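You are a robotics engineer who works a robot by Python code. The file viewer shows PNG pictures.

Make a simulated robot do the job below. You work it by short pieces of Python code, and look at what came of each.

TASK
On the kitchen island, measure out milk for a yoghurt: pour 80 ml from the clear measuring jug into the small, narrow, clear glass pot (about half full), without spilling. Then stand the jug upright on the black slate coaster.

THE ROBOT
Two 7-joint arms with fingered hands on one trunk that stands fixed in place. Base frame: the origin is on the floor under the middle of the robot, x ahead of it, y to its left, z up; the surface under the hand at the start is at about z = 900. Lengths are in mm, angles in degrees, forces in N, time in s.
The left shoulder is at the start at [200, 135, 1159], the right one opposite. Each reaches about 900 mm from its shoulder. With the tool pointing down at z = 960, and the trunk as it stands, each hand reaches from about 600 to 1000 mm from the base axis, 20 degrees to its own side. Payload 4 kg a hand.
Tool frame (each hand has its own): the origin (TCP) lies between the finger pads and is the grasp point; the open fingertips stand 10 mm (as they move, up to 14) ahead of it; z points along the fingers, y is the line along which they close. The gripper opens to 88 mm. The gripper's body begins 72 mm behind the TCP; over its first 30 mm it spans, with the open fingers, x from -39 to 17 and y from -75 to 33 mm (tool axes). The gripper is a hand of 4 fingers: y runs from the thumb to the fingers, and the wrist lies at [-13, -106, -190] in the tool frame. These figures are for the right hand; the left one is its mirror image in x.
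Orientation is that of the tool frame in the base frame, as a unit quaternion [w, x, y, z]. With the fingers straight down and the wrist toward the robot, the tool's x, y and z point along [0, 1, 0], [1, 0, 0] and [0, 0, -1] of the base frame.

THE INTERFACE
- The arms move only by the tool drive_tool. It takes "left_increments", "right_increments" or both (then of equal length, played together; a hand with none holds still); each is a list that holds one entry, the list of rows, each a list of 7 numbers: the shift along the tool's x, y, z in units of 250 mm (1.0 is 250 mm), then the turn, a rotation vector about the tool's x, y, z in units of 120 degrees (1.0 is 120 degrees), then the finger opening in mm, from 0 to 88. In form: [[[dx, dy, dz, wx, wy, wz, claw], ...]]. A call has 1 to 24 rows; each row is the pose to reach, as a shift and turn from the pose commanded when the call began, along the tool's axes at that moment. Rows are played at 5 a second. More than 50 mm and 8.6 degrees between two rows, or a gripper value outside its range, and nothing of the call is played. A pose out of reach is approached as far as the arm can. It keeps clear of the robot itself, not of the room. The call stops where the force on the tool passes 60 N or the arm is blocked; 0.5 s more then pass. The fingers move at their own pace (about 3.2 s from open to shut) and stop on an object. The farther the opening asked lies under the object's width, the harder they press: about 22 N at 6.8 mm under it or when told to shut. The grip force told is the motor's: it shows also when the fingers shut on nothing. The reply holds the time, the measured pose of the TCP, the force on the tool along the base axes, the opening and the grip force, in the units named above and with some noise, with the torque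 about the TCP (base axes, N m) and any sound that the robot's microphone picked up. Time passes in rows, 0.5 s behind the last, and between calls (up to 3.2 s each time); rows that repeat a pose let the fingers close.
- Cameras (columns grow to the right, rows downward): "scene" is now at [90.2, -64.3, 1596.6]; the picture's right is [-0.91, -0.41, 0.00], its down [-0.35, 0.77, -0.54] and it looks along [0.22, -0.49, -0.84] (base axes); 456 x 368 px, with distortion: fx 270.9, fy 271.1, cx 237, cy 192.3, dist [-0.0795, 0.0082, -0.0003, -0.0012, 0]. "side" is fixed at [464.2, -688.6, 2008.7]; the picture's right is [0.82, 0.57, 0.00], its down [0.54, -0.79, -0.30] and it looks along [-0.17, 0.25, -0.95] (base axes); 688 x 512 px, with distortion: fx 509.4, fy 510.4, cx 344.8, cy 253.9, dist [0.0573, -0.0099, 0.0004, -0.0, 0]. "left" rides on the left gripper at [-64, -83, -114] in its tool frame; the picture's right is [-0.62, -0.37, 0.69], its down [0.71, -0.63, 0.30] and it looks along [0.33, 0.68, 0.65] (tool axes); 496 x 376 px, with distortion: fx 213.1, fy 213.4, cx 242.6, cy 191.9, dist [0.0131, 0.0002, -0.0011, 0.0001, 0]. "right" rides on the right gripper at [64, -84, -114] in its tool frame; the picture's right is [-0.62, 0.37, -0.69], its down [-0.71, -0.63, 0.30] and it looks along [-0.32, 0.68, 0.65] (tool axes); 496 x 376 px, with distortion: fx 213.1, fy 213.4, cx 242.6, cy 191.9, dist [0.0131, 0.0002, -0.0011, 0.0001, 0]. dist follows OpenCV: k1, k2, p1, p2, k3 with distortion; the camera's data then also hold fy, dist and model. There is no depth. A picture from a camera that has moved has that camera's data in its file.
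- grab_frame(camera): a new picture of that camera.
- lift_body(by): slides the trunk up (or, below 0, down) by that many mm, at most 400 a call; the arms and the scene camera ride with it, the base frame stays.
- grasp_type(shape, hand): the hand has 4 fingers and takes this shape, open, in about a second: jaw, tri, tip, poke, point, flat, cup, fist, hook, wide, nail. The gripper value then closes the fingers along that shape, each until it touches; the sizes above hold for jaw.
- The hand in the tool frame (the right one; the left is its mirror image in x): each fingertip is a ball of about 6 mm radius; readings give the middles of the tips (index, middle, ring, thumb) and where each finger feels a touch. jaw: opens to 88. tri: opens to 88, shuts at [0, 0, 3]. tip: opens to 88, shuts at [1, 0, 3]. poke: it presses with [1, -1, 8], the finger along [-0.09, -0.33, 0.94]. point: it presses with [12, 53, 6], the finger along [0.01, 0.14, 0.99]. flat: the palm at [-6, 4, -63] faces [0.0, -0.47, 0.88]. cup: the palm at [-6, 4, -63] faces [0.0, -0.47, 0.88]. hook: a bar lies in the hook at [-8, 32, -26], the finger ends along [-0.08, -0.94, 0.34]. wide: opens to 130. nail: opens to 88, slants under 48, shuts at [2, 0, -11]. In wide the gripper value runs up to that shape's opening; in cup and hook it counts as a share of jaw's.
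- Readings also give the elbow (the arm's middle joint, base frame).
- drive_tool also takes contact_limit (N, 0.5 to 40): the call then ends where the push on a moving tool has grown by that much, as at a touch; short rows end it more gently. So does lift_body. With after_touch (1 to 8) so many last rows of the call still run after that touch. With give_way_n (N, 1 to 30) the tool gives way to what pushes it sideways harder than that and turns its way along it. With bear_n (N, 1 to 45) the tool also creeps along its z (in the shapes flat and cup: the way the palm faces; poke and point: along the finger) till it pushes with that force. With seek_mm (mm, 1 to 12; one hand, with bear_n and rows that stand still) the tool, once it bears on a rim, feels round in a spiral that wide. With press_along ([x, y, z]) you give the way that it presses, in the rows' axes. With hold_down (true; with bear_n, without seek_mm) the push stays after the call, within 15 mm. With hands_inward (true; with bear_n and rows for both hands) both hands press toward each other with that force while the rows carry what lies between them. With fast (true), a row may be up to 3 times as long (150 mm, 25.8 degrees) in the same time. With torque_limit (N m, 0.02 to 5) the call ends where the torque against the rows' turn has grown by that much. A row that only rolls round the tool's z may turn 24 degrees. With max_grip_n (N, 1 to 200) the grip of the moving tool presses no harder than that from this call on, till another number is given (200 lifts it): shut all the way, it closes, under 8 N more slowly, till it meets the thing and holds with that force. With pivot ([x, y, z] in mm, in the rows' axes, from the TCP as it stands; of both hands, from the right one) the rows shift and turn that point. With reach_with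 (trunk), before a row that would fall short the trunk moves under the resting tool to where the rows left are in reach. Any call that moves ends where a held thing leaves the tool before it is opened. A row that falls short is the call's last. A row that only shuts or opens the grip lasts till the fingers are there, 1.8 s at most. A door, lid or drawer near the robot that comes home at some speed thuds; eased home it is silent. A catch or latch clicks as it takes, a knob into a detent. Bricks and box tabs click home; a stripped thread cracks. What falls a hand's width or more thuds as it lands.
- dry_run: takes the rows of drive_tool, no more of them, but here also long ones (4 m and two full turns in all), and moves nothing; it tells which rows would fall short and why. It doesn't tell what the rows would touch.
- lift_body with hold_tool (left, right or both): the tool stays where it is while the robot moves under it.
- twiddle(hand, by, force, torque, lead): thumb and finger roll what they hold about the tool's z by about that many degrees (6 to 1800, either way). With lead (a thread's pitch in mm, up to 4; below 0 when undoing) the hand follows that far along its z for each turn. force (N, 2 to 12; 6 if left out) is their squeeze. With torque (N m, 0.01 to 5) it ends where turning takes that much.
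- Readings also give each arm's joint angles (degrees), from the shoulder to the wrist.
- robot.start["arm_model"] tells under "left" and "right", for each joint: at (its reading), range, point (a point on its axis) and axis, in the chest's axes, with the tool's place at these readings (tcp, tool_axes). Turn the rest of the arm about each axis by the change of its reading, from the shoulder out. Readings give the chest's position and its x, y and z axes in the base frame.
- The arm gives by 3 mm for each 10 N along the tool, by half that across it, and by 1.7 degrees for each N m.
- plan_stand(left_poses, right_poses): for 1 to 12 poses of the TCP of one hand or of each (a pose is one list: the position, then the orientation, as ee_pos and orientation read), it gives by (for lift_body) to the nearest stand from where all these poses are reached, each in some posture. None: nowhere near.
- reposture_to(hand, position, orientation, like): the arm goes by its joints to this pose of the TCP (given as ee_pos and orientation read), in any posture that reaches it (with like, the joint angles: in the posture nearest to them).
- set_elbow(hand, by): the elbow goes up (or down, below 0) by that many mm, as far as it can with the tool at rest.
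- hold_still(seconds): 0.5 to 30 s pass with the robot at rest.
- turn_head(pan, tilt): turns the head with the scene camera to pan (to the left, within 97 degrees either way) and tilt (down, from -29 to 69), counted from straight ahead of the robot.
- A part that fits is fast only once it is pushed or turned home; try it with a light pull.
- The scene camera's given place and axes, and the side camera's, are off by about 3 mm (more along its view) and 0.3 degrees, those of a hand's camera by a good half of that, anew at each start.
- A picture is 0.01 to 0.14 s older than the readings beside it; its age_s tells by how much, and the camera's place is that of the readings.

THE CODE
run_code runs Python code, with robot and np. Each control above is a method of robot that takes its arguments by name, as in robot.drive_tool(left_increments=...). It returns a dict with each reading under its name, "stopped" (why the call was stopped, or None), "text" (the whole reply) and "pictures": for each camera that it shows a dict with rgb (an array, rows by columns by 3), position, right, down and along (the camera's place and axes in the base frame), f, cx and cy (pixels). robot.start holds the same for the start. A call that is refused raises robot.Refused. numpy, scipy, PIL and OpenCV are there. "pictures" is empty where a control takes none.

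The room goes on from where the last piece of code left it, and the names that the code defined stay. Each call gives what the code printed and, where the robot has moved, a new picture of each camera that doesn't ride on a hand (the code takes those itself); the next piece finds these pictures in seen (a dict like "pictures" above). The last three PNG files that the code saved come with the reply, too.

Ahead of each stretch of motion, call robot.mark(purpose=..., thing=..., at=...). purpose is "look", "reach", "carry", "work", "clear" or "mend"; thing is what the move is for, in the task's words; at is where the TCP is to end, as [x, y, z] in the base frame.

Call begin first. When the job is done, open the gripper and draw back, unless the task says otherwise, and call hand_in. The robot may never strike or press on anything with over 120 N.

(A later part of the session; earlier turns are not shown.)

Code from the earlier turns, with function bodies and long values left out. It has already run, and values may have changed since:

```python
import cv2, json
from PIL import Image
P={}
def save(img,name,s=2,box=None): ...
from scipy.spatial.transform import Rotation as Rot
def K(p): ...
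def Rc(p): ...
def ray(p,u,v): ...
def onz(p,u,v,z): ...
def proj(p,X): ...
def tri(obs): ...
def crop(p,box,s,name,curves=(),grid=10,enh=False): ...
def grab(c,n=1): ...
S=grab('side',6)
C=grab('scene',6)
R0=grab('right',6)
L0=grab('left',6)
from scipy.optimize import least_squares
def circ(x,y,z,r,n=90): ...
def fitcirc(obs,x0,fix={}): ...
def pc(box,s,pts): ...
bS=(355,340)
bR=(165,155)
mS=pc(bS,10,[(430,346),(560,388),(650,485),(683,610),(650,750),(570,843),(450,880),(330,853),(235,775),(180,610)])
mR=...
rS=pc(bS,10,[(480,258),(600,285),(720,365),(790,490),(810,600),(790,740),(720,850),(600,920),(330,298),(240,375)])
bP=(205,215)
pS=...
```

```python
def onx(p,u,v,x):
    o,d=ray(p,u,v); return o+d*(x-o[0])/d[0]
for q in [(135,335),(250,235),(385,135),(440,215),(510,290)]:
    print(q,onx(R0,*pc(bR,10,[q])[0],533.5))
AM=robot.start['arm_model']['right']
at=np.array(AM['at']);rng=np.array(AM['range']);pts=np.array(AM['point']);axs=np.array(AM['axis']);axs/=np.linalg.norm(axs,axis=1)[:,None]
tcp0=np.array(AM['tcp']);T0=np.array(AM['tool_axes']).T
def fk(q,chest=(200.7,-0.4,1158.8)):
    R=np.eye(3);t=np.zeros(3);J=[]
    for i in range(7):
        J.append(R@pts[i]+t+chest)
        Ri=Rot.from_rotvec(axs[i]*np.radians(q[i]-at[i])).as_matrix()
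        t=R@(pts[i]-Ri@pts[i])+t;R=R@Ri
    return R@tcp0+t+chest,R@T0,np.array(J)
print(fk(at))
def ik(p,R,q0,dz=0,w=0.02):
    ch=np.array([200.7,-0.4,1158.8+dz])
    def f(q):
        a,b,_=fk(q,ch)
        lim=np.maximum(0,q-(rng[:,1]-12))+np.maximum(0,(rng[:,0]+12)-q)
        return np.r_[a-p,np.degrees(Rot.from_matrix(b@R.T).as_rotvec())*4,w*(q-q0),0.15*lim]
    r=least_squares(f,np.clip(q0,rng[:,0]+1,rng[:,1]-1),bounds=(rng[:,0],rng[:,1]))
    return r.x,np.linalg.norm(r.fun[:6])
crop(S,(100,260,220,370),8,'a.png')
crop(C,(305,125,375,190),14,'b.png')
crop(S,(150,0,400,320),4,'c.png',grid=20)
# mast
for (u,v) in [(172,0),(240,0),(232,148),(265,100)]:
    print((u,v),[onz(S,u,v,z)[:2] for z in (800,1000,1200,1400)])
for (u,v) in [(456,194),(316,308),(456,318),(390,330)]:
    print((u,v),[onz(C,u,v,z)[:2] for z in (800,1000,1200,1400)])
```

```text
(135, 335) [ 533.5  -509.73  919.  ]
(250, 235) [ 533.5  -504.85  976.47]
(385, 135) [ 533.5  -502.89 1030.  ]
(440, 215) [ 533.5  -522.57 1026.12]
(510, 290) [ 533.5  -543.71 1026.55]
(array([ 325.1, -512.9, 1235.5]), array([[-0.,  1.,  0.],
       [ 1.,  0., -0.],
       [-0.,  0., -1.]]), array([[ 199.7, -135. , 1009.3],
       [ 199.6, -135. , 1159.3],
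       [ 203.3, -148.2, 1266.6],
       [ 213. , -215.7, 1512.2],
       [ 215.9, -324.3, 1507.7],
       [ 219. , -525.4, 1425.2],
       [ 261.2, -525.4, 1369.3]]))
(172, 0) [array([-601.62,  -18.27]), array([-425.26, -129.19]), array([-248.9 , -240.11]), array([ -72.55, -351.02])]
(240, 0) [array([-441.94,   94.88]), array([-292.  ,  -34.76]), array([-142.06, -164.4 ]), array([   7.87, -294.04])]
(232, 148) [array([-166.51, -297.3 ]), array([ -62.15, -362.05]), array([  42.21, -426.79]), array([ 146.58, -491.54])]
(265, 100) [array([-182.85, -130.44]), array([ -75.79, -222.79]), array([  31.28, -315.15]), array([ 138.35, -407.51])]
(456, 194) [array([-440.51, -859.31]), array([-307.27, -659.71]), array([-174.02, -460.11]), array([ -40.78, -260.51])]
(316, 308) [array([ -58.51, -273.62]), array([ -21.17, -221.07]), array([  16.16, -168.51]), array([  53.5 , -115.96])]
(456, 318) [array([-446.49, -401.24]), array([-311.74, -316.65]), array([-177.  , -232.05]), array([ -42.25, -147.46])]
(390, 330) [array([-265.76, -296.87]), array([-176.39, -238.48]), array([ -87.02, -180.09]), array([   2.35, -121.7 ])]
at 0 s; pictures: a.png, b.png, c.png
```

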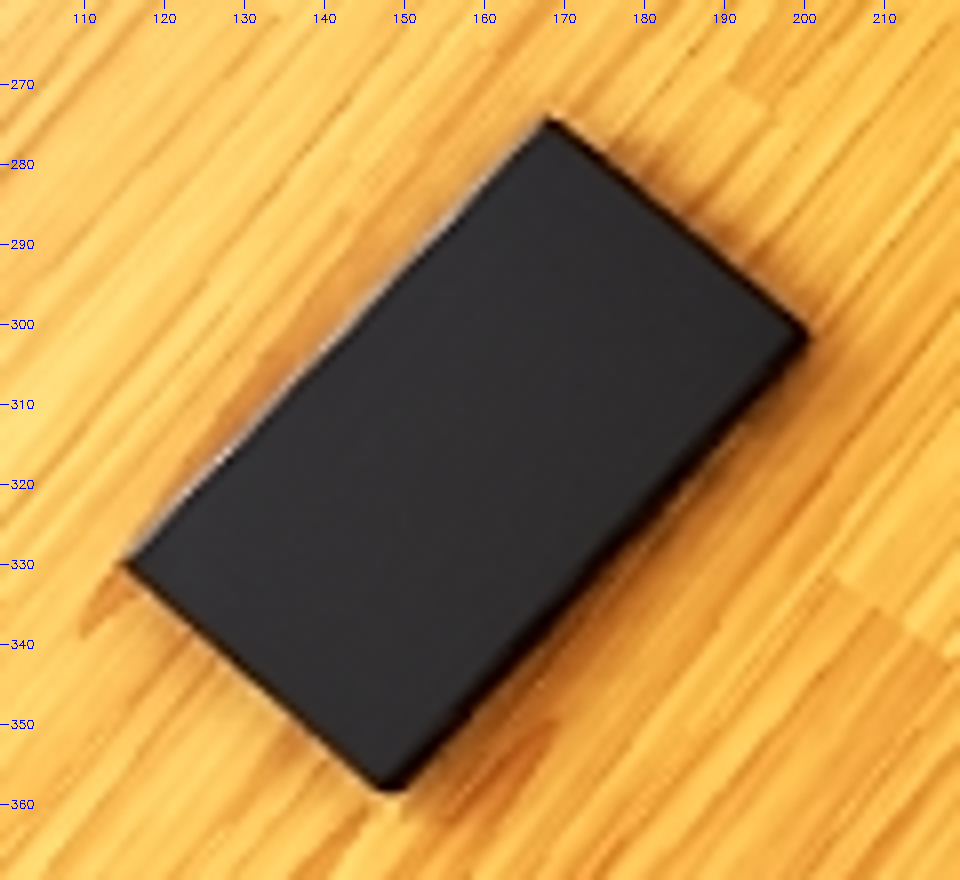

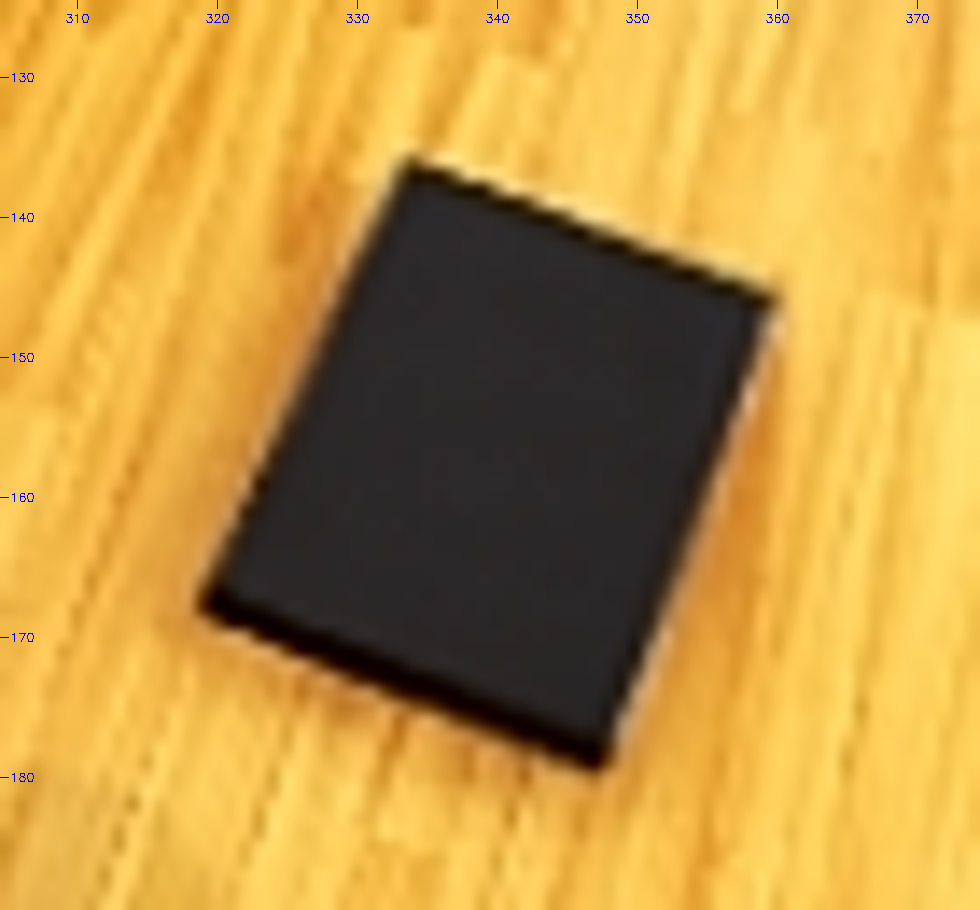

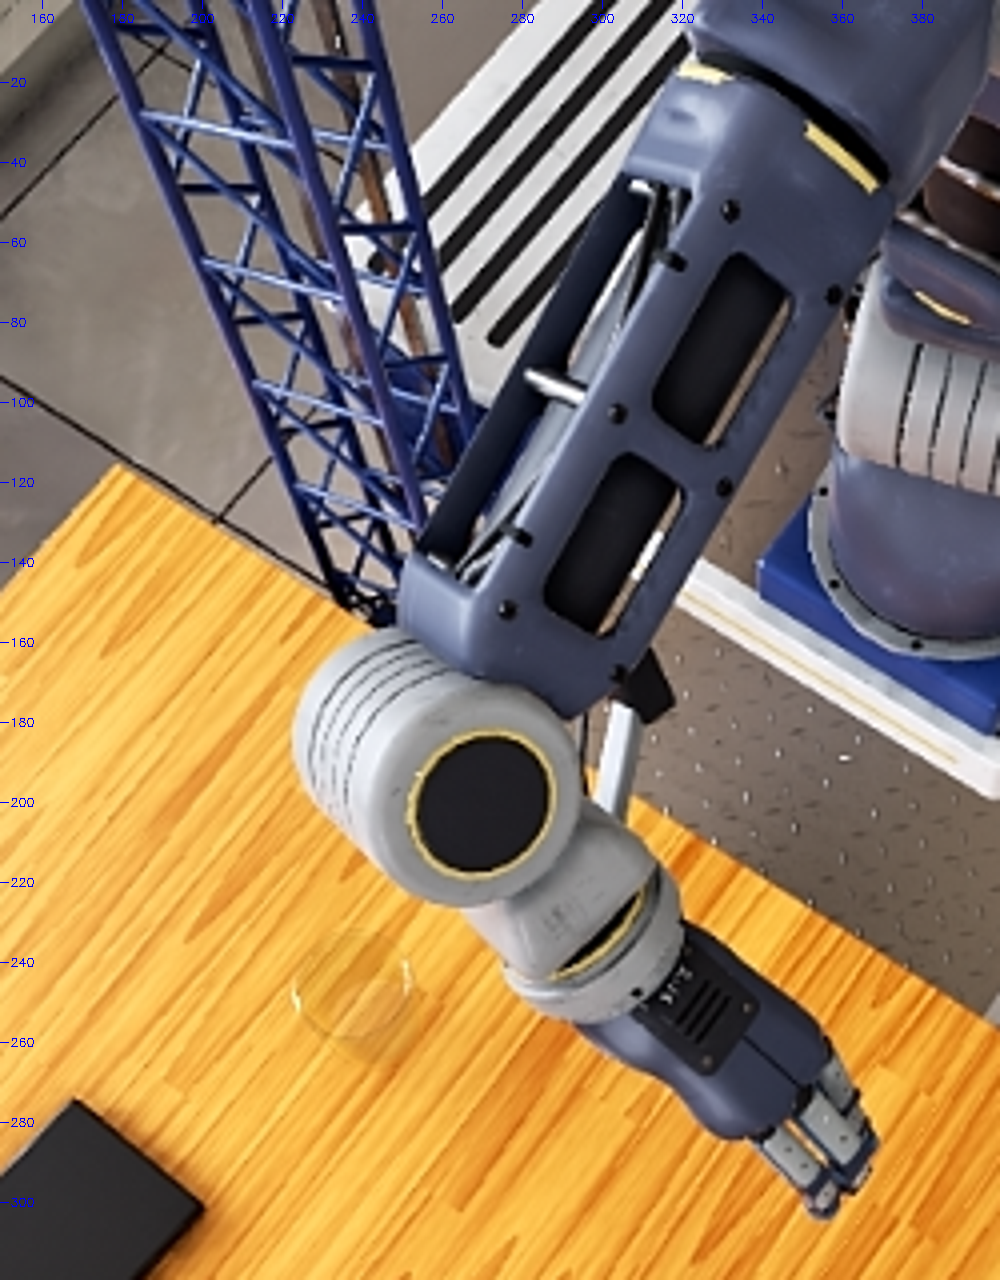

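```python
def H(R=np.eye(3),p=(0,0,0)):
    T=np.eye(4);T[:3,:3]=R;T[:3,3]=p;return T
def Rz(a): return Rot.from_euler('z',a,degrees=True).as_matrix()
def Ry(a): return Rot.from_euler('y',a,degrees=True).as_matrix()
def Rx(a): return Rot.from_euler('x',a,degrees=True).as_matrix()
def quat(R):
    q=Rot.from_matrix(R).as_quat();return [q[3],q[0],q[1],q[2]]
def qR(q): return Rot.from_quat([q[1],q[2],q[3],q[0]]).as_matrix()
ZT=897
def grasp(ang,bar_tool,bar_jug=(-97,0,100)):
    # ang: spout direction measured from tool z toward tool +y
    X=np.array([0,np.sin(np.radians(ang)),np.cos(np.radians(ang))]);Z=np.array([1.,0,0]);Y=np.cross(Z,X)
    R=np.array([X,Y,Z])
    return H(R,np.array(bar_jug)-R@np.array(bar_tool))
J0=H(Rz(-90.5),(534,-601,ZT))
LIP=np.array([71,0,142.])
def jugat(lip,az,tilt):
    R=Rz(az)@Ry(tilt);return H(R,np.array(lip)-R@LIP)
rs=np.random.RandomState(0)
def sols(T,dz=0,n=14):
    out=[]
    for i in range(n):
        q0=at if i==0 else at+rs.randn(7)*50
        q,e=ik(T[:3,3],T[:3,:3],q0,dz)
        if e<1.5: out.append(q)
    out.sort(key=lambda q:np.abs(q-at).sum());return out
for nm,G in [('B',grasp(-28,(-8,10,-55))),('A',grasp(0,(-8,0,3))),('Bmid',grasp(15,(-8,14,-45))),('B2',grasp(62,(-8,10,-48)))]:
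    print(nm)
    T=J0@G
    for dz in (0,150):
        for q in sols(T,dz)[:2]: print('  pick',dz,q.round(),fk(q,(200.7,0,1158.8+dz))[2][[3,5]].round().tolist())
    for az in (-120,-90,-45,0,30):
        T=jugat((77,-529,985),az,66)@G
        for q in sols(T,0,6)[:1]: print('  pour',az,q.round(),fk(q)[2][[3,5]].round().tolist())
```

```text
B
  pick 0 [  24.   76.  -13.   66.  -52.  104. -128.] [[523.0, -289.0, 1214.0], [701.0, -440.0, 992.0]]
  pick 0 [  21.   77.  -20.   66.  -48.  101. -131.] [[530.0, -274.0, 1209.0], [701.0, -440.0, 992.0]]
  pick 150 [  25.  102.  -19.   38.  -45.  106. -131.] [[508.0, -291.0, 1203.0], [701.0, -440.0, 992.0]]
  pick 150 [  27.  101.  -12.   38.  -51.  108. -129.] [[505.0, -300.0, 1205.0], [701.0, -440.0, 992.0]]
  pour -120 [ 101.   33.   30.  127.  -57.   93. -165.] [[174.0, -355.0, 1446.0], [289.0, -493.0, 1178.0]]
  pour 0 [ 112.   31.  -31.  132.  113.   71. -127.] [[102.0, -323.0, 1453.0], [-60.0, -363.0, 1179.0]]
  pour 30 [ 113.   41.  -30.  109.   90.   86. -119.] [[82.0, -369.0, 1410.0], [-125.0, -454.0, 1179.0]]
A
  pick 0 [   7.   67.  -20.   97.  -63.   81. -113.] [[540.0, -188.0, 1271.0], [642.0, -312.0, 992.0]]
  pick 0 [   6.   67.  -22.   97.  -62.   79. -114.] [[542.0, -182.0, 1269.0], [642.0, -312.0, 992.0]]
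  pick 150 [   9.   89.  -17.   79.  -59.   81. -109.] [[554.0, -204.0, 1283.0], [642.0, -312.0, 992.0]]
  pick 150 [   7.   89.  -21.   79.  -56.   79. -111.] [[556.0, -192.0, 1278.0], [642.0, -312.0, 992.0]]
  pour -120 [  24.   99. -125.  137.   57.   78.   52.] [[514.0, -311.0, 1125.0], [263.0, -418.0, 1296.0]]
  pour -45 [113.  -1. -21. 142.  92.  18. -76.] [[177.0, -154.0, 1520.0], [18.0, -320.0, 1296.0]]
  pour 0 [109.  24. -35. 111.  68.  63. -85.] [[122.0, -295.0, 1475.0], [-112.0, -423.0, 1296.0]]
  pour 30 [113.  37. -26.  88.  58.  81. -90.] [[90.0, -351.0, 1429.0], [-140.0, -532.0, 1296.0]]
Bmid
  pick 0 [   9.   66.  -21.  101.  -81.   72. -107.] [[536.0, -202.0, 1275.0], [615.0, -333.0, 992.0]]
  pick 0 [  20.   63.   -7.  101.  -89.   84. -106.] [[515.0, -257.0, 1289.0], [615.0, -333.0, 992.0]]
  pick 150 [  14.   87.  -15.   83.  -80.   77. -102.] [[548.0, -234.0, 1291.0], [615.0, -333.0, 992.0]]
  pick 150 [  13.   88.  -16.   83.  -79.   76. -102.] [[549.0, -228.0, 1289.0], [615.0, -333.0, 992.0]]
  pour -120 [  33.  107. -127.  140.   76.   95.   43.] [[480.0, -349.0, 1076.0], [235.0, -412.0, 1276.0]]
  pour -45 [ 93.   7. -42. 139.  69.  28. -55.] [[171.0, -206.0, 1513.0], [5.0, -346.0, 1276.0]]
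  pour 0 [106.  29. -36. 110.  56.  64. -78.] [[124.0, -320.0, 1462.0], [-103.0, -451.0, 1276.0]]
  pour 30 [113.  38. -22.  89.  42.  77. -85.] [[91.0, -357.0, 1424.0], [-118.0, -551.0, 1276.0]]
B2
  pick 0 [  27.   60.  -11.  127. -147.   90.  -79.] [[491.0, -289.0, 1310.0], [466.0, -334.0, 992.0]]
  pick 0 [  94.   97.   63.  127.  161.  103. -163.] [[206.0, -492.0, 1098.0], [466.0, -334.0, 992.0]]
  pick 150 [  85.  105.   45.  108.  155.  103. -144.] [[254.0, -473.0, 1191.0], [466.0, -334.0, 992.0]]
  pick 150 [  86.  106.   46.  108.  154.  102. -145.] [[250.0, -472.0, 1187.0], [466.0, -334.0, 992.0]]
  pour -90 [ 89.   8. -46. 139.  54.  53.  -1.] [[174.0, -213.0, 1512.0], [6.0, -349.0, 1274.0]]
  pour -45 [ 97.  32. -48. 110.  39.  84. -34.] [[147.0, -344.0, 1450.0], [-100.0, -452.0, 1274.0]]
  pour 0 [ 99.  47. -41.  81.  24.  97. -59.] [[132.0, -410.0, 1385.0], [-103.0, -600.0, 1274.0]]
  pour 30 [ 88.  59. -56.  67.  26. 103. -85.] [[180.0, -455.0, 1328.0], [-43.0, -680.0, 1274.0]]
at 0 s; pictures: none, as the robot has not moved
```

```python
GB=grasp(-28,(-8,10,-55))
robot.mark(purpose="reach",thing="clear measuring jug",at=(J0@GB)[:3,3].round().tolist())
r=robot.grasp_type(shape='hook',hand='right')
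print(r['text'])
R1=grab('right',3);S1=grab('side',3);C1=grab('scene',3)
save(R1['rgb'],'a.png',2)
crop(S1,(290,215,390,315),10,'b.png')
```

```text
t: 1.6
left_ee_pos: [544.9, -92.7, 1278.1]
left_orientation: [-0.001, 0.707, 0.707, 0.0]
left_ft_force: [-0.3, -0.5, -0.2]
left_ft_torque: [0.0, -0.01, -0.01]
left_finger_gap: 87.6
left_finger_force: 0.0
left_shape: jaw
left_fingertips: [[-4.8, 48.7, 2.1], [9.7, 49.6, 3.6], [23.1, 50.0, -0.3], [0.1, -50.2, 0.9]]
left_joint angles: [-42.4, -5.4, -0.3, 111.4, -32.1, 49.6, 57.9]
left_elbow: [202.0, 132.4, 1518.5]
right_ee_pos: [326.0, -514.4, 1234.5]
right_orientation: [0.0, 0.707, 0.707, -0.001]
right_ft_force: [-0.5, 0.2, 0.4]
right_ft_torque: [0.0, -0.03, -0.01]
right_finger_gap: 40.0
right_finger_force: 0.1
right_shape: hook
right_fingertips: [[6.3, 28.4, -13.8], [-9.4, 32.3, -8.2], [-24.1, 29.3, -10.8], [41.6, 41.4, -35.3]]
right_joint angles: [73.8, 7.3, -14.7, 105.2, 41.2, 71.9, -103.2]
right_elbow: [213.9, -216.9, 1513.0]
trunk travel left (down, up): [-614.0, 156.0]
chest position: [200.7, -0.4, 1158.8]
chest axes: [[1.0, 0.0, -0.001], [0.0, 1.0, 0.0004], [0.001, -0.0004, 1.0]]
head pan, tilt: [-65.8, 57.1]
at 2 s; pictures: scene, side, a.png, b.png
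```

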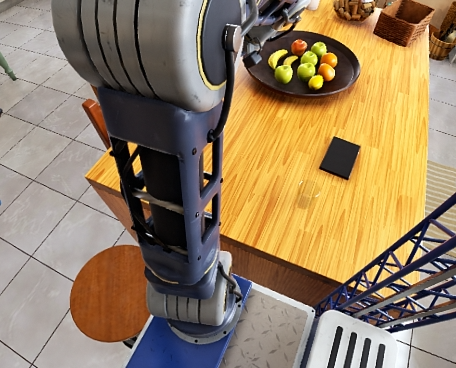

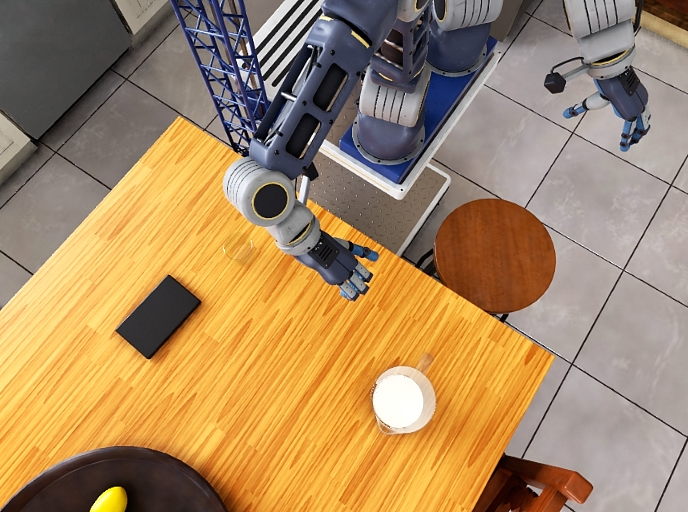

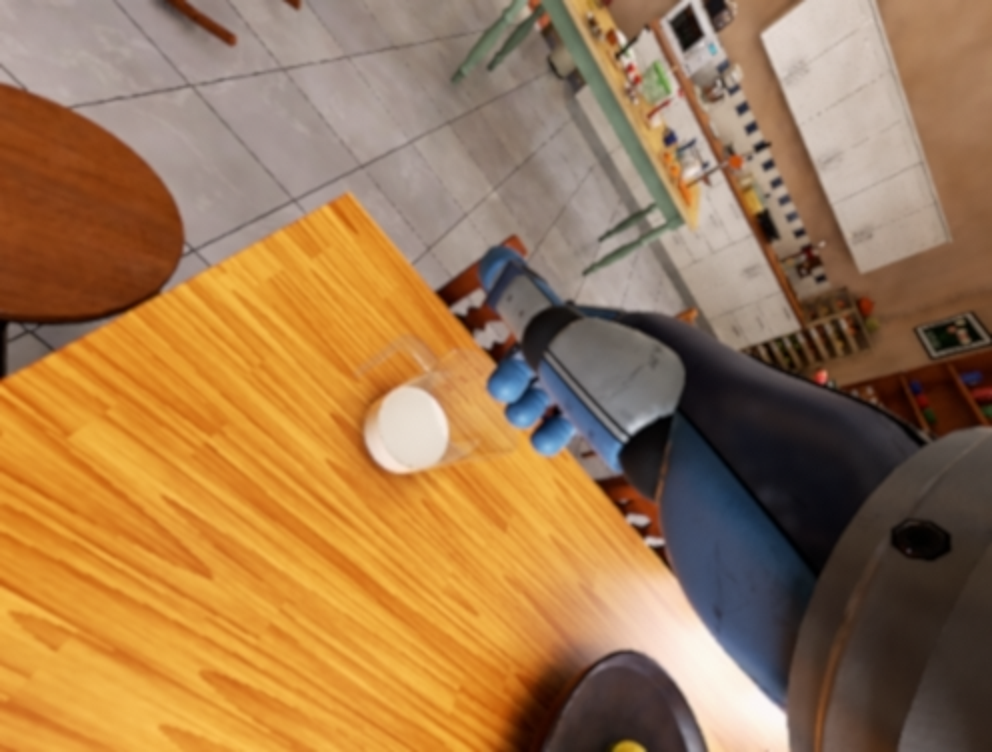

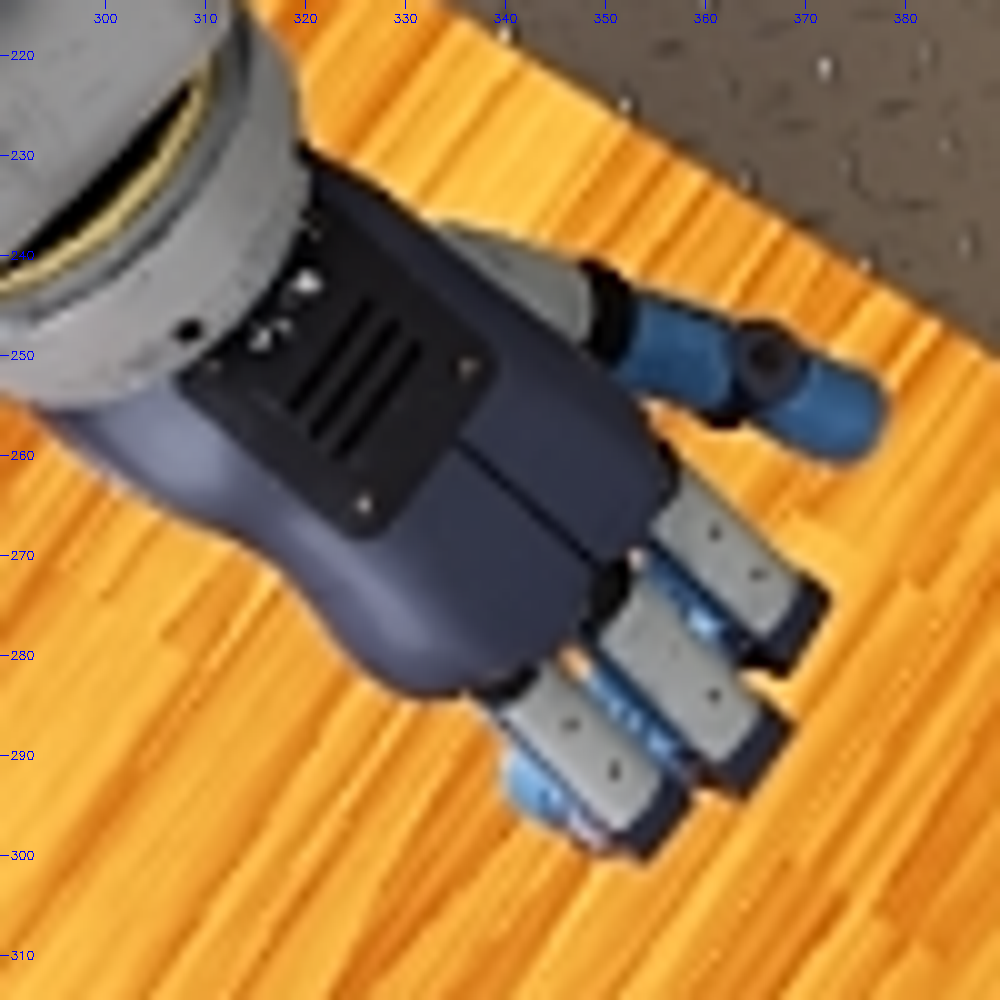

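```python
from scipy.spatial.transform import Slerp
def meas(r): return H(qR(r['right_orientation']),r['right_ee_pos'])
CMD=H(qR([0,.70711,.70711,0]),(326.2,-514.35,1234.4))
LAST=r
def rows(Ts,cl,T0_=None):
    T0_=CMD if T0_ is None else T0_
    if np.isscalar(cl): cl=[cl]*len(Ts)
    out=[]
    for T,c in zip(Ts,cl):
        D=np.linalg.inv(T0_)@T
        out.append([*(D[:3,3]/250),*(np.degrees(Rot.from_matrix(D[:3,:3]).as_rotvec())/120),float(c)])
    return [[[float(x) for x in o] for o in out]]
def show(r):
    for l in r['text'].split('\n'):
        if not l.startswith(('left','chest axes','head','trunk')): print(l)
def go(Ts,cl,quiet=False,**kw):
    global CMD,LAST
    r=robot.drive_tool(right_increments=rows(Ts,cl),**kw);LAST=r
    M=meas(r)
    if r['stopped']: CMD=M;print('STOPPED',r['stopped'])
    else: CMD=Ts[-1].copy()
    print('err',M[:3,3]-Ts[-1][:3,3],np.degrees(Rot.from_matrix(M[:3,:3]@Ts[-1][:3,:3].T).as_rotvec()))
    if not quiet: show(r)
    return r
def lerp(A,B,t):
    return H(Slerp([0,1],Rot.from_matrix([A[:3,:3],B[:3,:3]]))(float(np.clip(t,0,1))).as_matrix(),A[:3,3]*(1-t)+B[:3,3]*t)
def sm(t): t=np.clip(t,0,1);return t*t*(3-2*t)
def line(A,B,n,ease=True): return [lerp(A,B,sm((i+1)/n) if ease else (i+1)/n) for i in range(n)]
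def steps(Ts):
    Ts=[CMD]+list(Ts)
    return max(np.linalg.norm(a[:3,3]-b[:3,3]) for a,b in zip(Ts,Ts[1:])),max(np.degrees(Rot.from_matrix(a[:3,:3].T@b[:3,:3]).magnitude()) for a,b in zip(Ts,Ts[1:]))
PALM=np.array([-6,4,-63.]);NN=np.array([0,-.47,.883]);DD=np.array([0,.883,.47])
def sn(p): p=np.array(p);return np.array([p[0],(p-PALM)@DD,(p-PALM)@NN])
def pt(x,s,n): p=PALM+s*DD+n*NN;p[0]=x;return p
PRE=J0@grasp(-28,pt(-8,14,65),(-101,0,112))
print(PRE)
path=[lerp(CMD,PRE,(i+1)/30) for i in range(30)]
for i,T in enumerate(path):
    t=(i+1)/30;T[2,3]=CMD[2,3]+(PRE[2,3]-CMD[2,3])*t**1.4
print(steps(path))
q=at.copy()
for i,T in enumerate(path):
    q,e=ik(T[:3,3],T[:3,:3],q)
    if i%3==2: print(i,T[:3,3].round(),q.round(),round(e,1),fk(q)[2][[3,5]].round().tolist(),(T@[64,-84,-114,1]).round()[:3])
print(robot.dry_run(right_increments=rows(path[1::2],88))['text'])
print('chair',[onz(S,585,488,z) for z in (900,1000)], tri([(S,585,487),(C,86,102)]))
```

```text
[[   0.     -0.88   -0.48  522.88]
 [   0.      0.48   -0.88 -492.38]
 [   1.      0.      0.   1017.  ]
 [   0.      0.      0.      1.  ]]
(np.float64(12.044396106862475), np.float64(5.331748907294919))
2 [ 346. -512. 1226.] [ 68.  12. -12.  98.  29.  77. -99.] 0.0 [[233.0, -242.0, 1504.0], [284.0, -551.0, 1431.0]] [ 275. -469. 1357.]
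5 [ 366. -510. 1212.] [ 63.  18. -10.  92.  19.  82. -96.] 0.0 [[260.0, -266.0, 1491.0], [353.0, -566.0, 1421.0]] [ 316. -486. 1357.]
8 [ 385. -508. 1194.] [ 57.  24.  -8.  87.   9.  87. -95.] 0.0 [[293.0, -288.0, 1474.0], [425.0, -572.0, 1398.0]] [ 361. -498. 1347.]
11 [ 405. -506. 1174.] [ 51.  31.  -7.  82.  -0.  93. -96.] 0.0 [[331.0, -304.0, 1451.0], [495.0, -567.0, 1363.0]] [ 410. -506. 1329.]
14 [ 425. -503. 1152.] [ 45.  37.  -6.  79.  -9.  98. -98.] 0.0 [[371.0, -314.0, 1423.0], [560.0, -551.0, 1316.0]] [ 460. -507. 1303.]
17 [ 444. -501. 1128.] [  40.   44.   -5.   77.  -17.  102. -101.] 0.0 [[410.0, -316.0, 1391.0], [616.0, -526.0, 1260.0]] [ 509. -502. 1269.]
20 [ 464. -499. 1102.] [  31.   52.  -11.   75.  -23.  104. -108.] 0.0 [[456.0, -300.0, 1355.0], [660.0, -494.0, 1198.0]] [ 554. -492. 1229.]
23 [ 484. -497. 1075.] [  22.   59.  -19.   75.  -27.  103. -116.] 0.0 [[498.0, -271.0, 1313.0], [690.0, -456.0, 1133.0]] [ 594. -476. 1183.]
26 [ 503. -495. 1047.] [  18.   66.  -20.   75.  -34.  103. -122.] 0.0 [[523.0, -251.0, 1275.0], [705.0, -416.0, 1067.0]] [ 626. -455. 1133.]
29 [ 523. -492. 1017.] [  14.   72.  -19.   76.  -43.  102. -126.] 0.0 [[540.0, -232.0, 1239.0], [707.0, -376.0, 1004.0]] [ 651. -432. 1081.]
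every row is in reach
right fingertips at the last pose, as now bent (base frame): [[503.0, -465.0, 1024.0], [498.0, -469.0, 1008.0], [502.0, -467.0, 993.0], [503.0, -441.0, 1058.0]]
chair [array([ 922.89, -527.13,  900.  ]), array([ 881.51, -541.69, 1000.  ])] (array([ 880.68, -540.39,  999.79]), [np.float64(0.3), np.float64(0.3)])
at 2 s; pictures: scene, side
```

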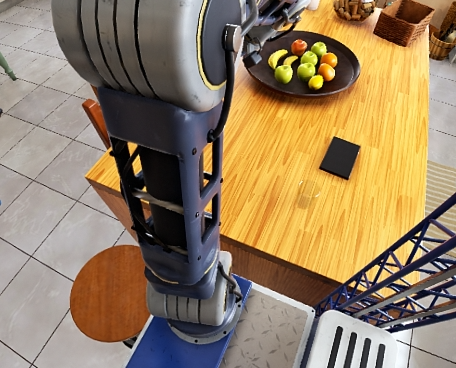

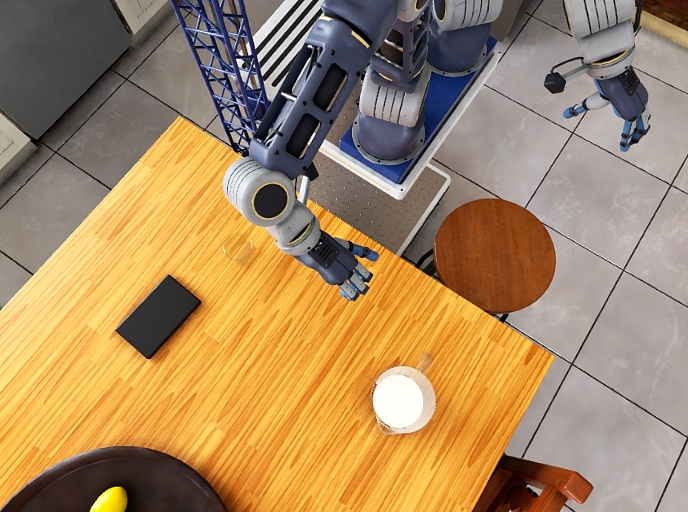

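```python
robot.mark(purpose="reach",thing="clear measuring jug",at=PRE[:3,3].round().tolist())
r=go(path[:8],40)
print([sn(p) for p in r['right_fingertips']])
R2=grab('right',3);S2=grab('side',2)
r=go(path[8:17],0)
print([sn(p) for p in r['right_fingertips']])
R3=grab('right',3);S3=grab('side',3);C3=grab('scene',3)
save(R2['rgb'],'a.png',2);save(R3['rgb'],'b.png',2)
u,v=proj(S3,CMD[:3,3])[0].astype(int)
crop(S3,(u-40,v-50,u+70,v+50),9,'c.png')
```

```text
err [-0.75  1.89  1.87] [ 0.06  0.04 -0.09]
t: 4.5
right_ee_pos: [377.9, -506.6, 1202.1]
right_orientation: [-0.225, 0.48, 0.837, -0.133]
right_ft_force: [0.4, -0.1, -1.3]
right_ft_torque: [-0.03, 0.01, 0.02]
right_finger_gap: 18.7
right_finger_force: 0.1
right_shape: hook
right_fingertips: [[6.2, 9.4, -28.7], [-8.1, 8.9, -25.6], [-21.6, 5.7, -29.2], [41.6, 41.4, -35.3]]
right_joint angles: [59.1, 21.2, -8.5, 88.7, 12.0, 85.5, -95.7]
right_elbow: [279.4, -278.4, 1480.9]
right joints allow a turn about the tool's z of: [250.0, -50.0]
chest position: [200.9, -0.5, 1158.8]
[array([ 6.2 , 20.89, 27.75]), array([-8.1 , 21.9 , 30.72]), array([-21.6 ,  17.39,  29.05]), array([41.6 , 46.04,  6.88])]
err [-1.15  0.9   1.16] [0.19 0.22 0.28]
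t: 6.7
right_ee_pos: [436.5, -501.0, 1137.4]
right_orientation: [-0.44, 0.144, 0.847, -0.261]
right_ft_force: [-1.0, 0.7, 0.5]
right_ft_torque: [-0.06, 0.05, -0.01]
right_finger_gap: 0.0
right_finger_force: 21.6
right_shape: hook
right_fingertips: [[6.2, 2.1, -50.0], [-8.0, 1.0, -49.6], [-23.3, 0.0, -51.6], [34.1, 44.4, -36.2]]
right_joint angles: [42.3, 41.4, -4.7, 78.2, -15.0, 100.5, -99.5]
right_elbow: [399.5, -315.8, 1404.9]
right joints allow a turn about the tool's z of: [120.0, -30.0]
chest position: [201.1, -0.6, 1158.8]
[array([ 6.2 ,  4.43, 12.37]), array([-8.  ,  3.65, 13.24]), array([-23.3 ,   1.83,  11.95]), array([34.1 , 48.27,  4.68])]
at 7 s; pictures: scene, side, a.png, b.png, c.png
```

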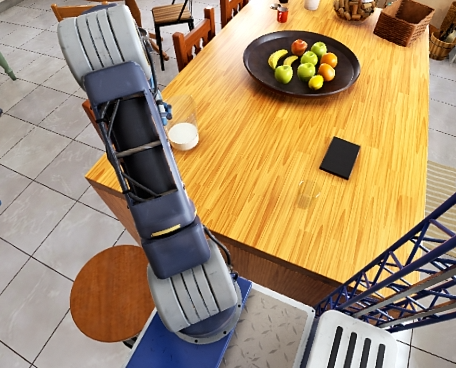

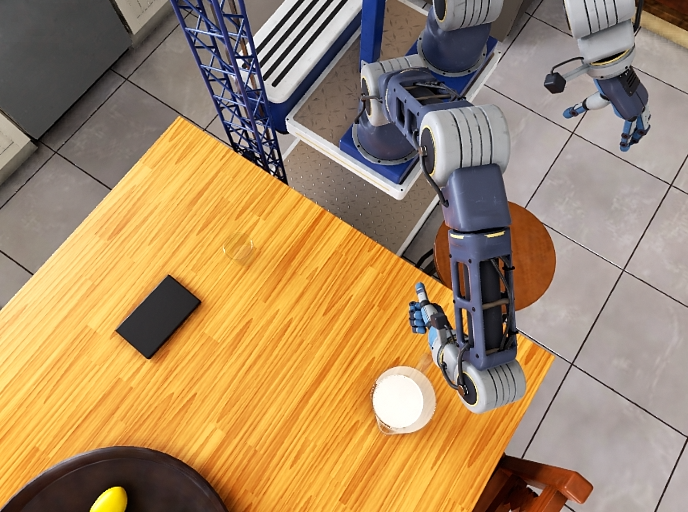

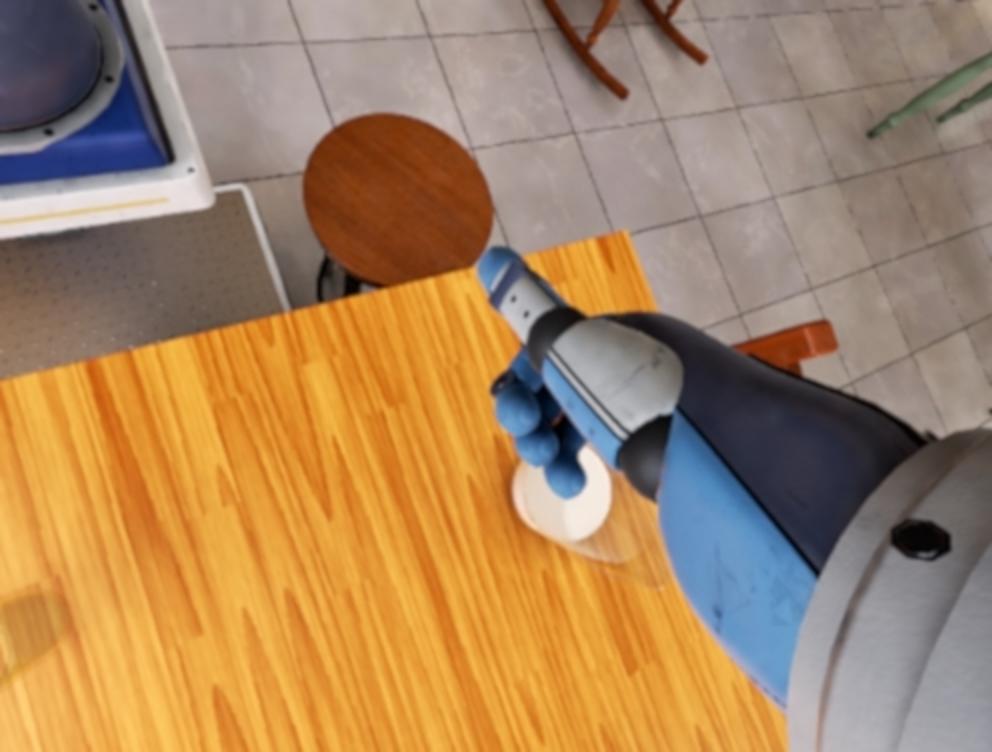

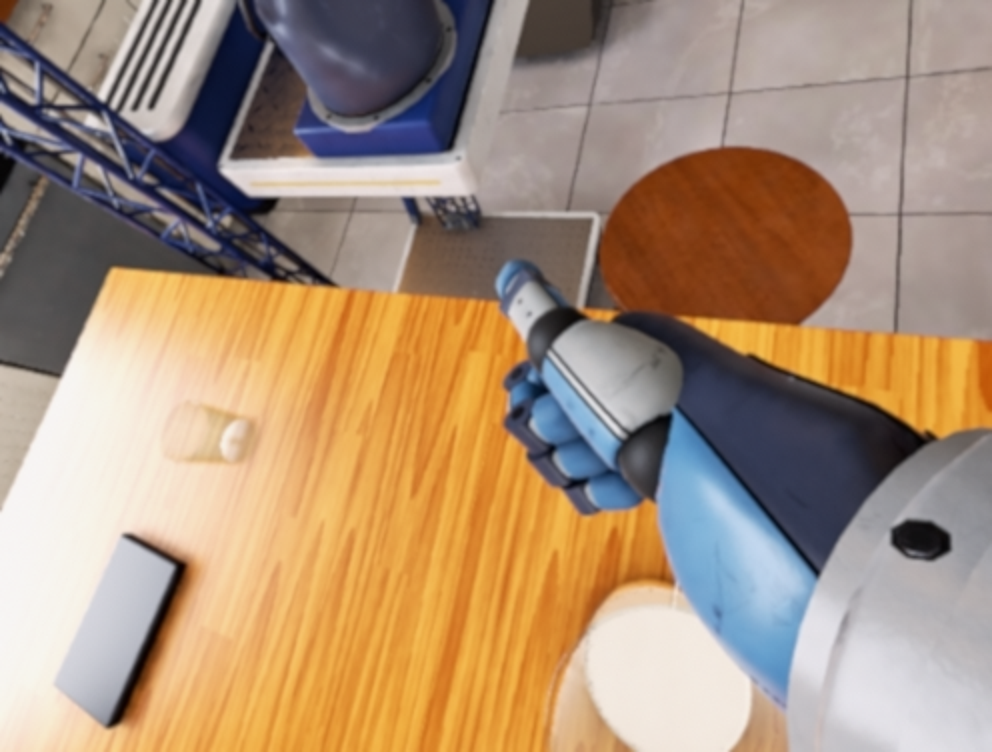

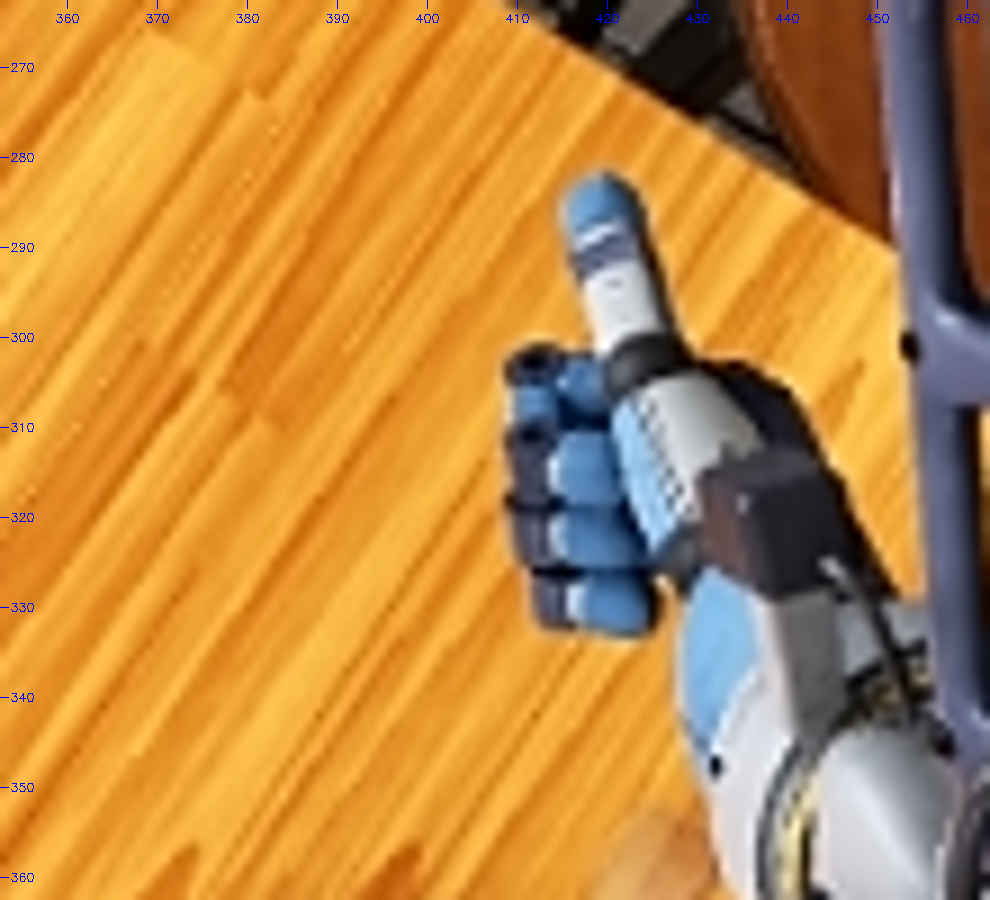

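```python
r=go(path[17:],88)
R4=grab('right',4);S4=grab('side',3);C4=grab('scene',3)
save(R4['rgb'],'a.png',2)
crop(R3,(70,185,140,245),14,'b.png',enh=True)
crop(C3,(150,80,215,160),12,'c.png',enh=True)
```

```text
err [-0.28  1.48 -0.7 ] [-0.24  0.24  0.19]
t: 9.8
right_ee_pos: [522.6, -490.9, 1016.3]
right_orientation: [0.609, 0.362, -0.605, 0.363]
right_ft_force: [0.0, 0.3, -0.6]
right_ft_torque: [-0.01, -0.02, -0.01]
right_finger_gap: 39.9
right_finger_force: 0.1
right_shape: hook
right_fingertips: [[7.3, 27.9, -13.8], [-8.3, 30.7, -9.0], [-24.1, 25.6, -13.0], [41.0, 41.1, -34.8]]
right_joint angles: [18.3, 70.0, -11.6, 77.1, -48.1, 105.2, -121.6]
right_elbow: [528.2, -252.3, 1245.0]
right joints allow a turn about the tool's z of: [70.0, -60.0]
chest position: [202.1, 0.1, 1157.6]
at 10 s; pictures: scene, side, a.png, b.png, c.png
```

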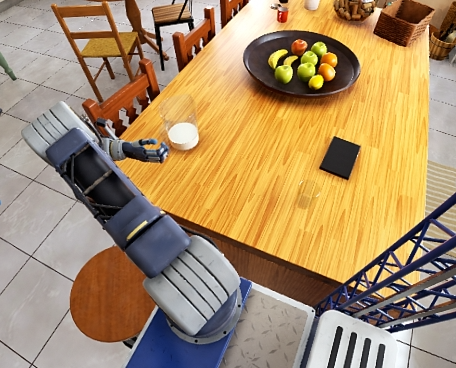

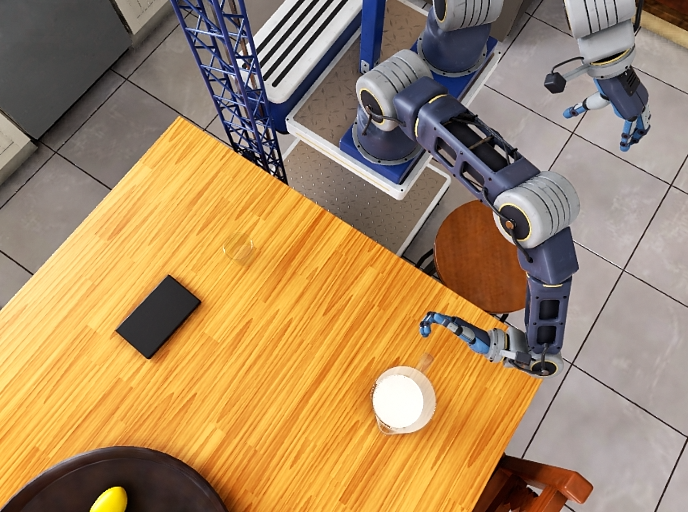

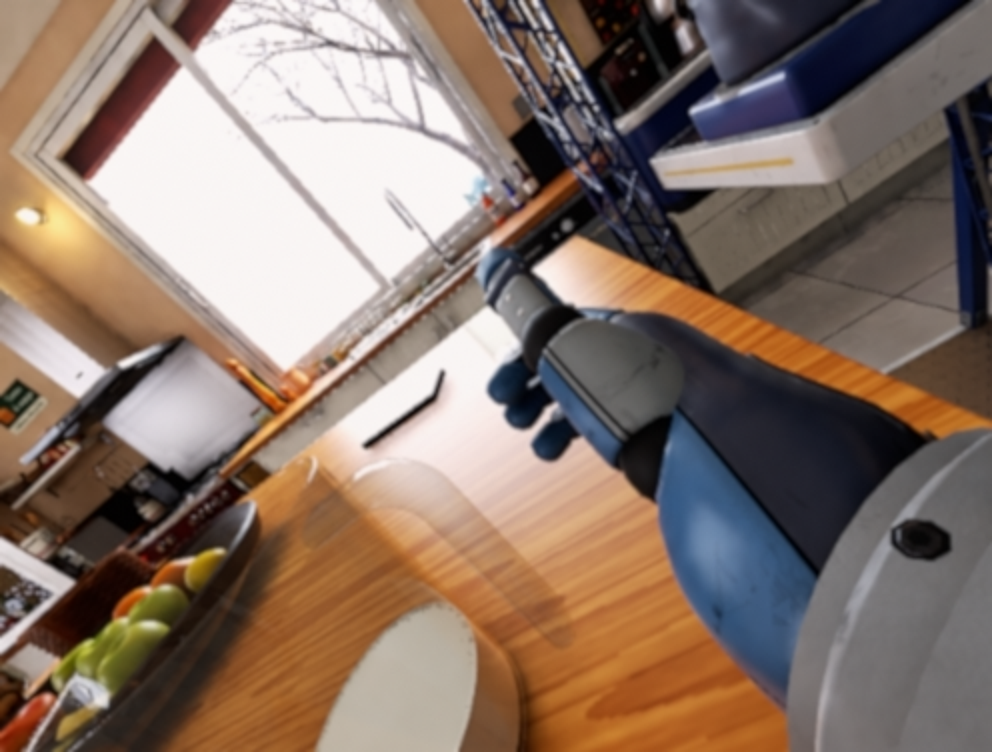

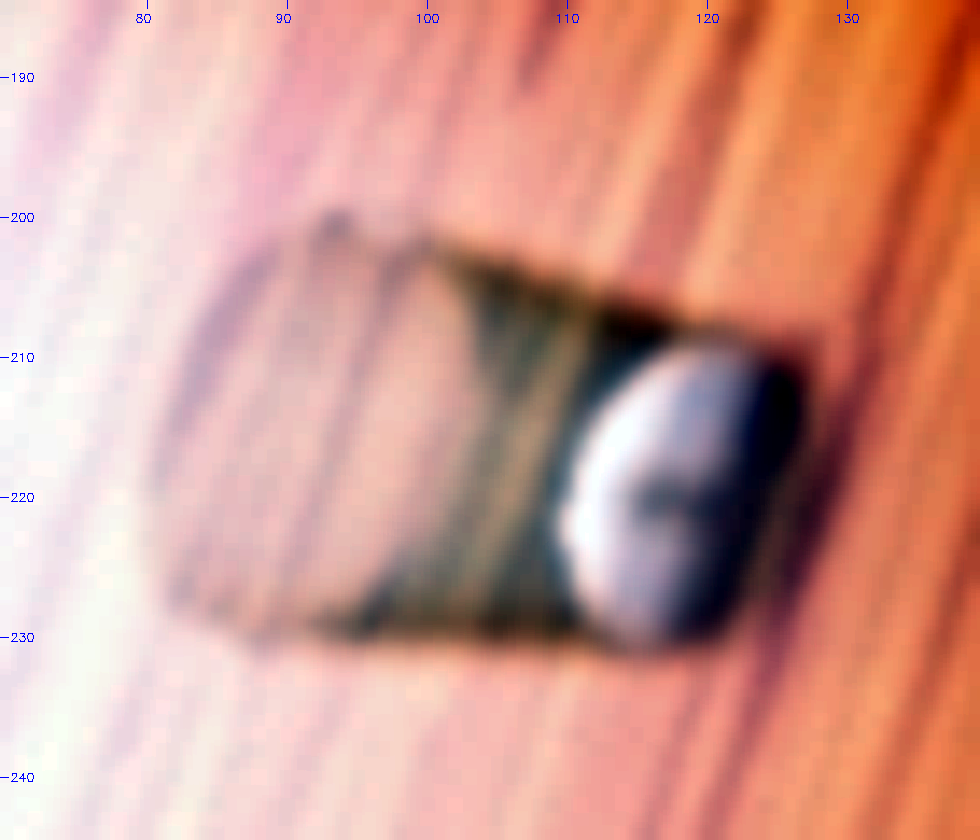

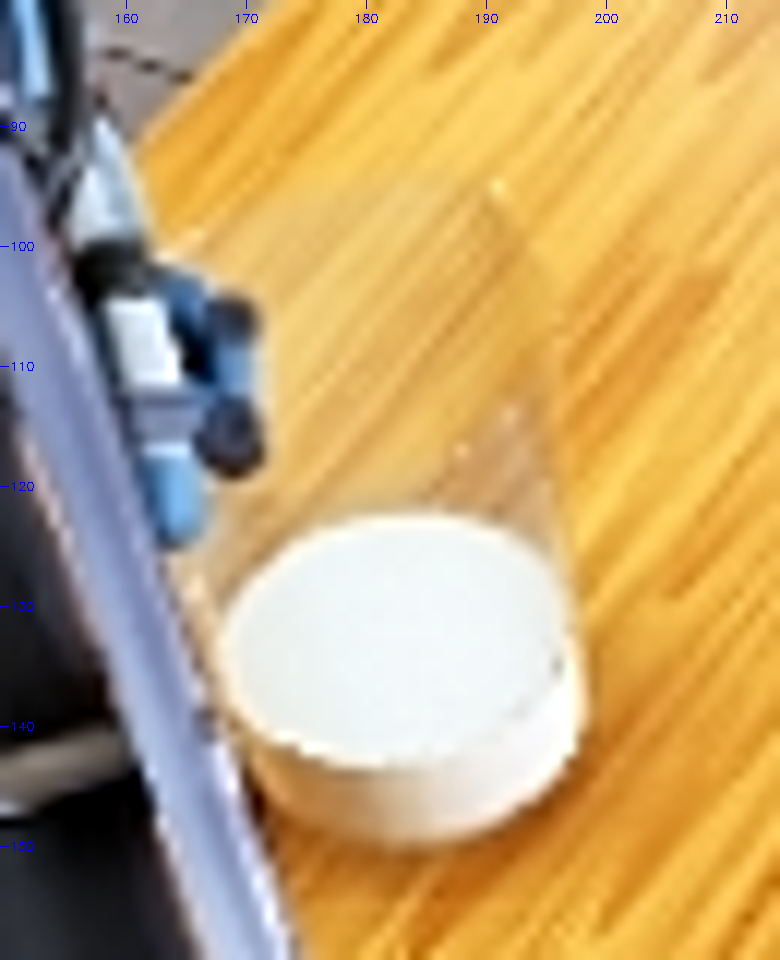

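```python
def rect(p,O,U,V,ur,vr,s,name,enh=False,marks=(),g=10):
    us=np.arange(ur[0],ur[1],1/s);vs=np.arange(vr[1],vr[0],-1/s)
    uu,vv=np.meshgrid(us,vs)
    X=np.array(O)+uu.reshape(-1,1)*np.array(U)+vv.reshape(-1,1)*np.array(V)
    Xc=(X-np.array(p['position']))@Rc(p).T;x=Xc[:,0]/Xc[:,2];y=Xc[:,1]/Xc[:,2]
    k1,k2,p1,p2,_=p['dist'];r2=x*x+y*y;d=1+k1*r2+k2*r2*r2
    mx=(p['f']*(x*d+2*p1*x*y+p2*(r2+2*x*x))+p['cx']).reshape(uu.shape).astype(np.float32)
    my=(p['fy']*(y*d+p1*(r2+2*y*y)+2*p2*x*y)+p['cy']).reshape(uu.shape).astype(np.float32)
    f=cv2.remap(np.asarray(p['rgb']).astype(np.float32),mx,my,cv2.INTER_CUBIC)
    if enh:
        for c in range(3):
            lo,hi=np.percentile(f[...,c],[0.5,99.7]); f[...,c]=(f[...,c]-lo)/(hi-lo)*255
    a=np.ascontiguousarray(np.clip(f,0,255).astype(np.uint8))
    for u in range(int(np.ceil(ur[0]/g)*g),int(ur[1]),g):
        xx=int((u-ur[0])*s);cv2.putText(a,str(u),(xx-14,14),0,0.4,(0,0,255),1)
        for v in range(int(np.ceil(vr[0]/g)*g),int(vr[1]),g):
            yy=int((vr[1]-v)*s);cv2.circle(a,(xx,yy),1,(0,0,255),-1);cv2.putText(a,str(v),(0,yy+4),0,0.4,(0,0,255),1)
    for u,v in marks: cv2.circle(a,(int((u-ur[0])*s),int((vr[1]-v)*s)),2,(0,255,0),-1)
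    if name: Image.fromarray(a).save(name)
    return a
rect(R4,(533.5,0,0),(0,1,0),(0,0,1),(-580,-470),(895,1055),7,'a.png')
crop(S4,(405,300,495,380),12,'b.png')
crop(C4,(140,85,215,175),11,'c.png',enh=True)
```

```text
at 10 s; pictures: a.png, b.png, c.png
```

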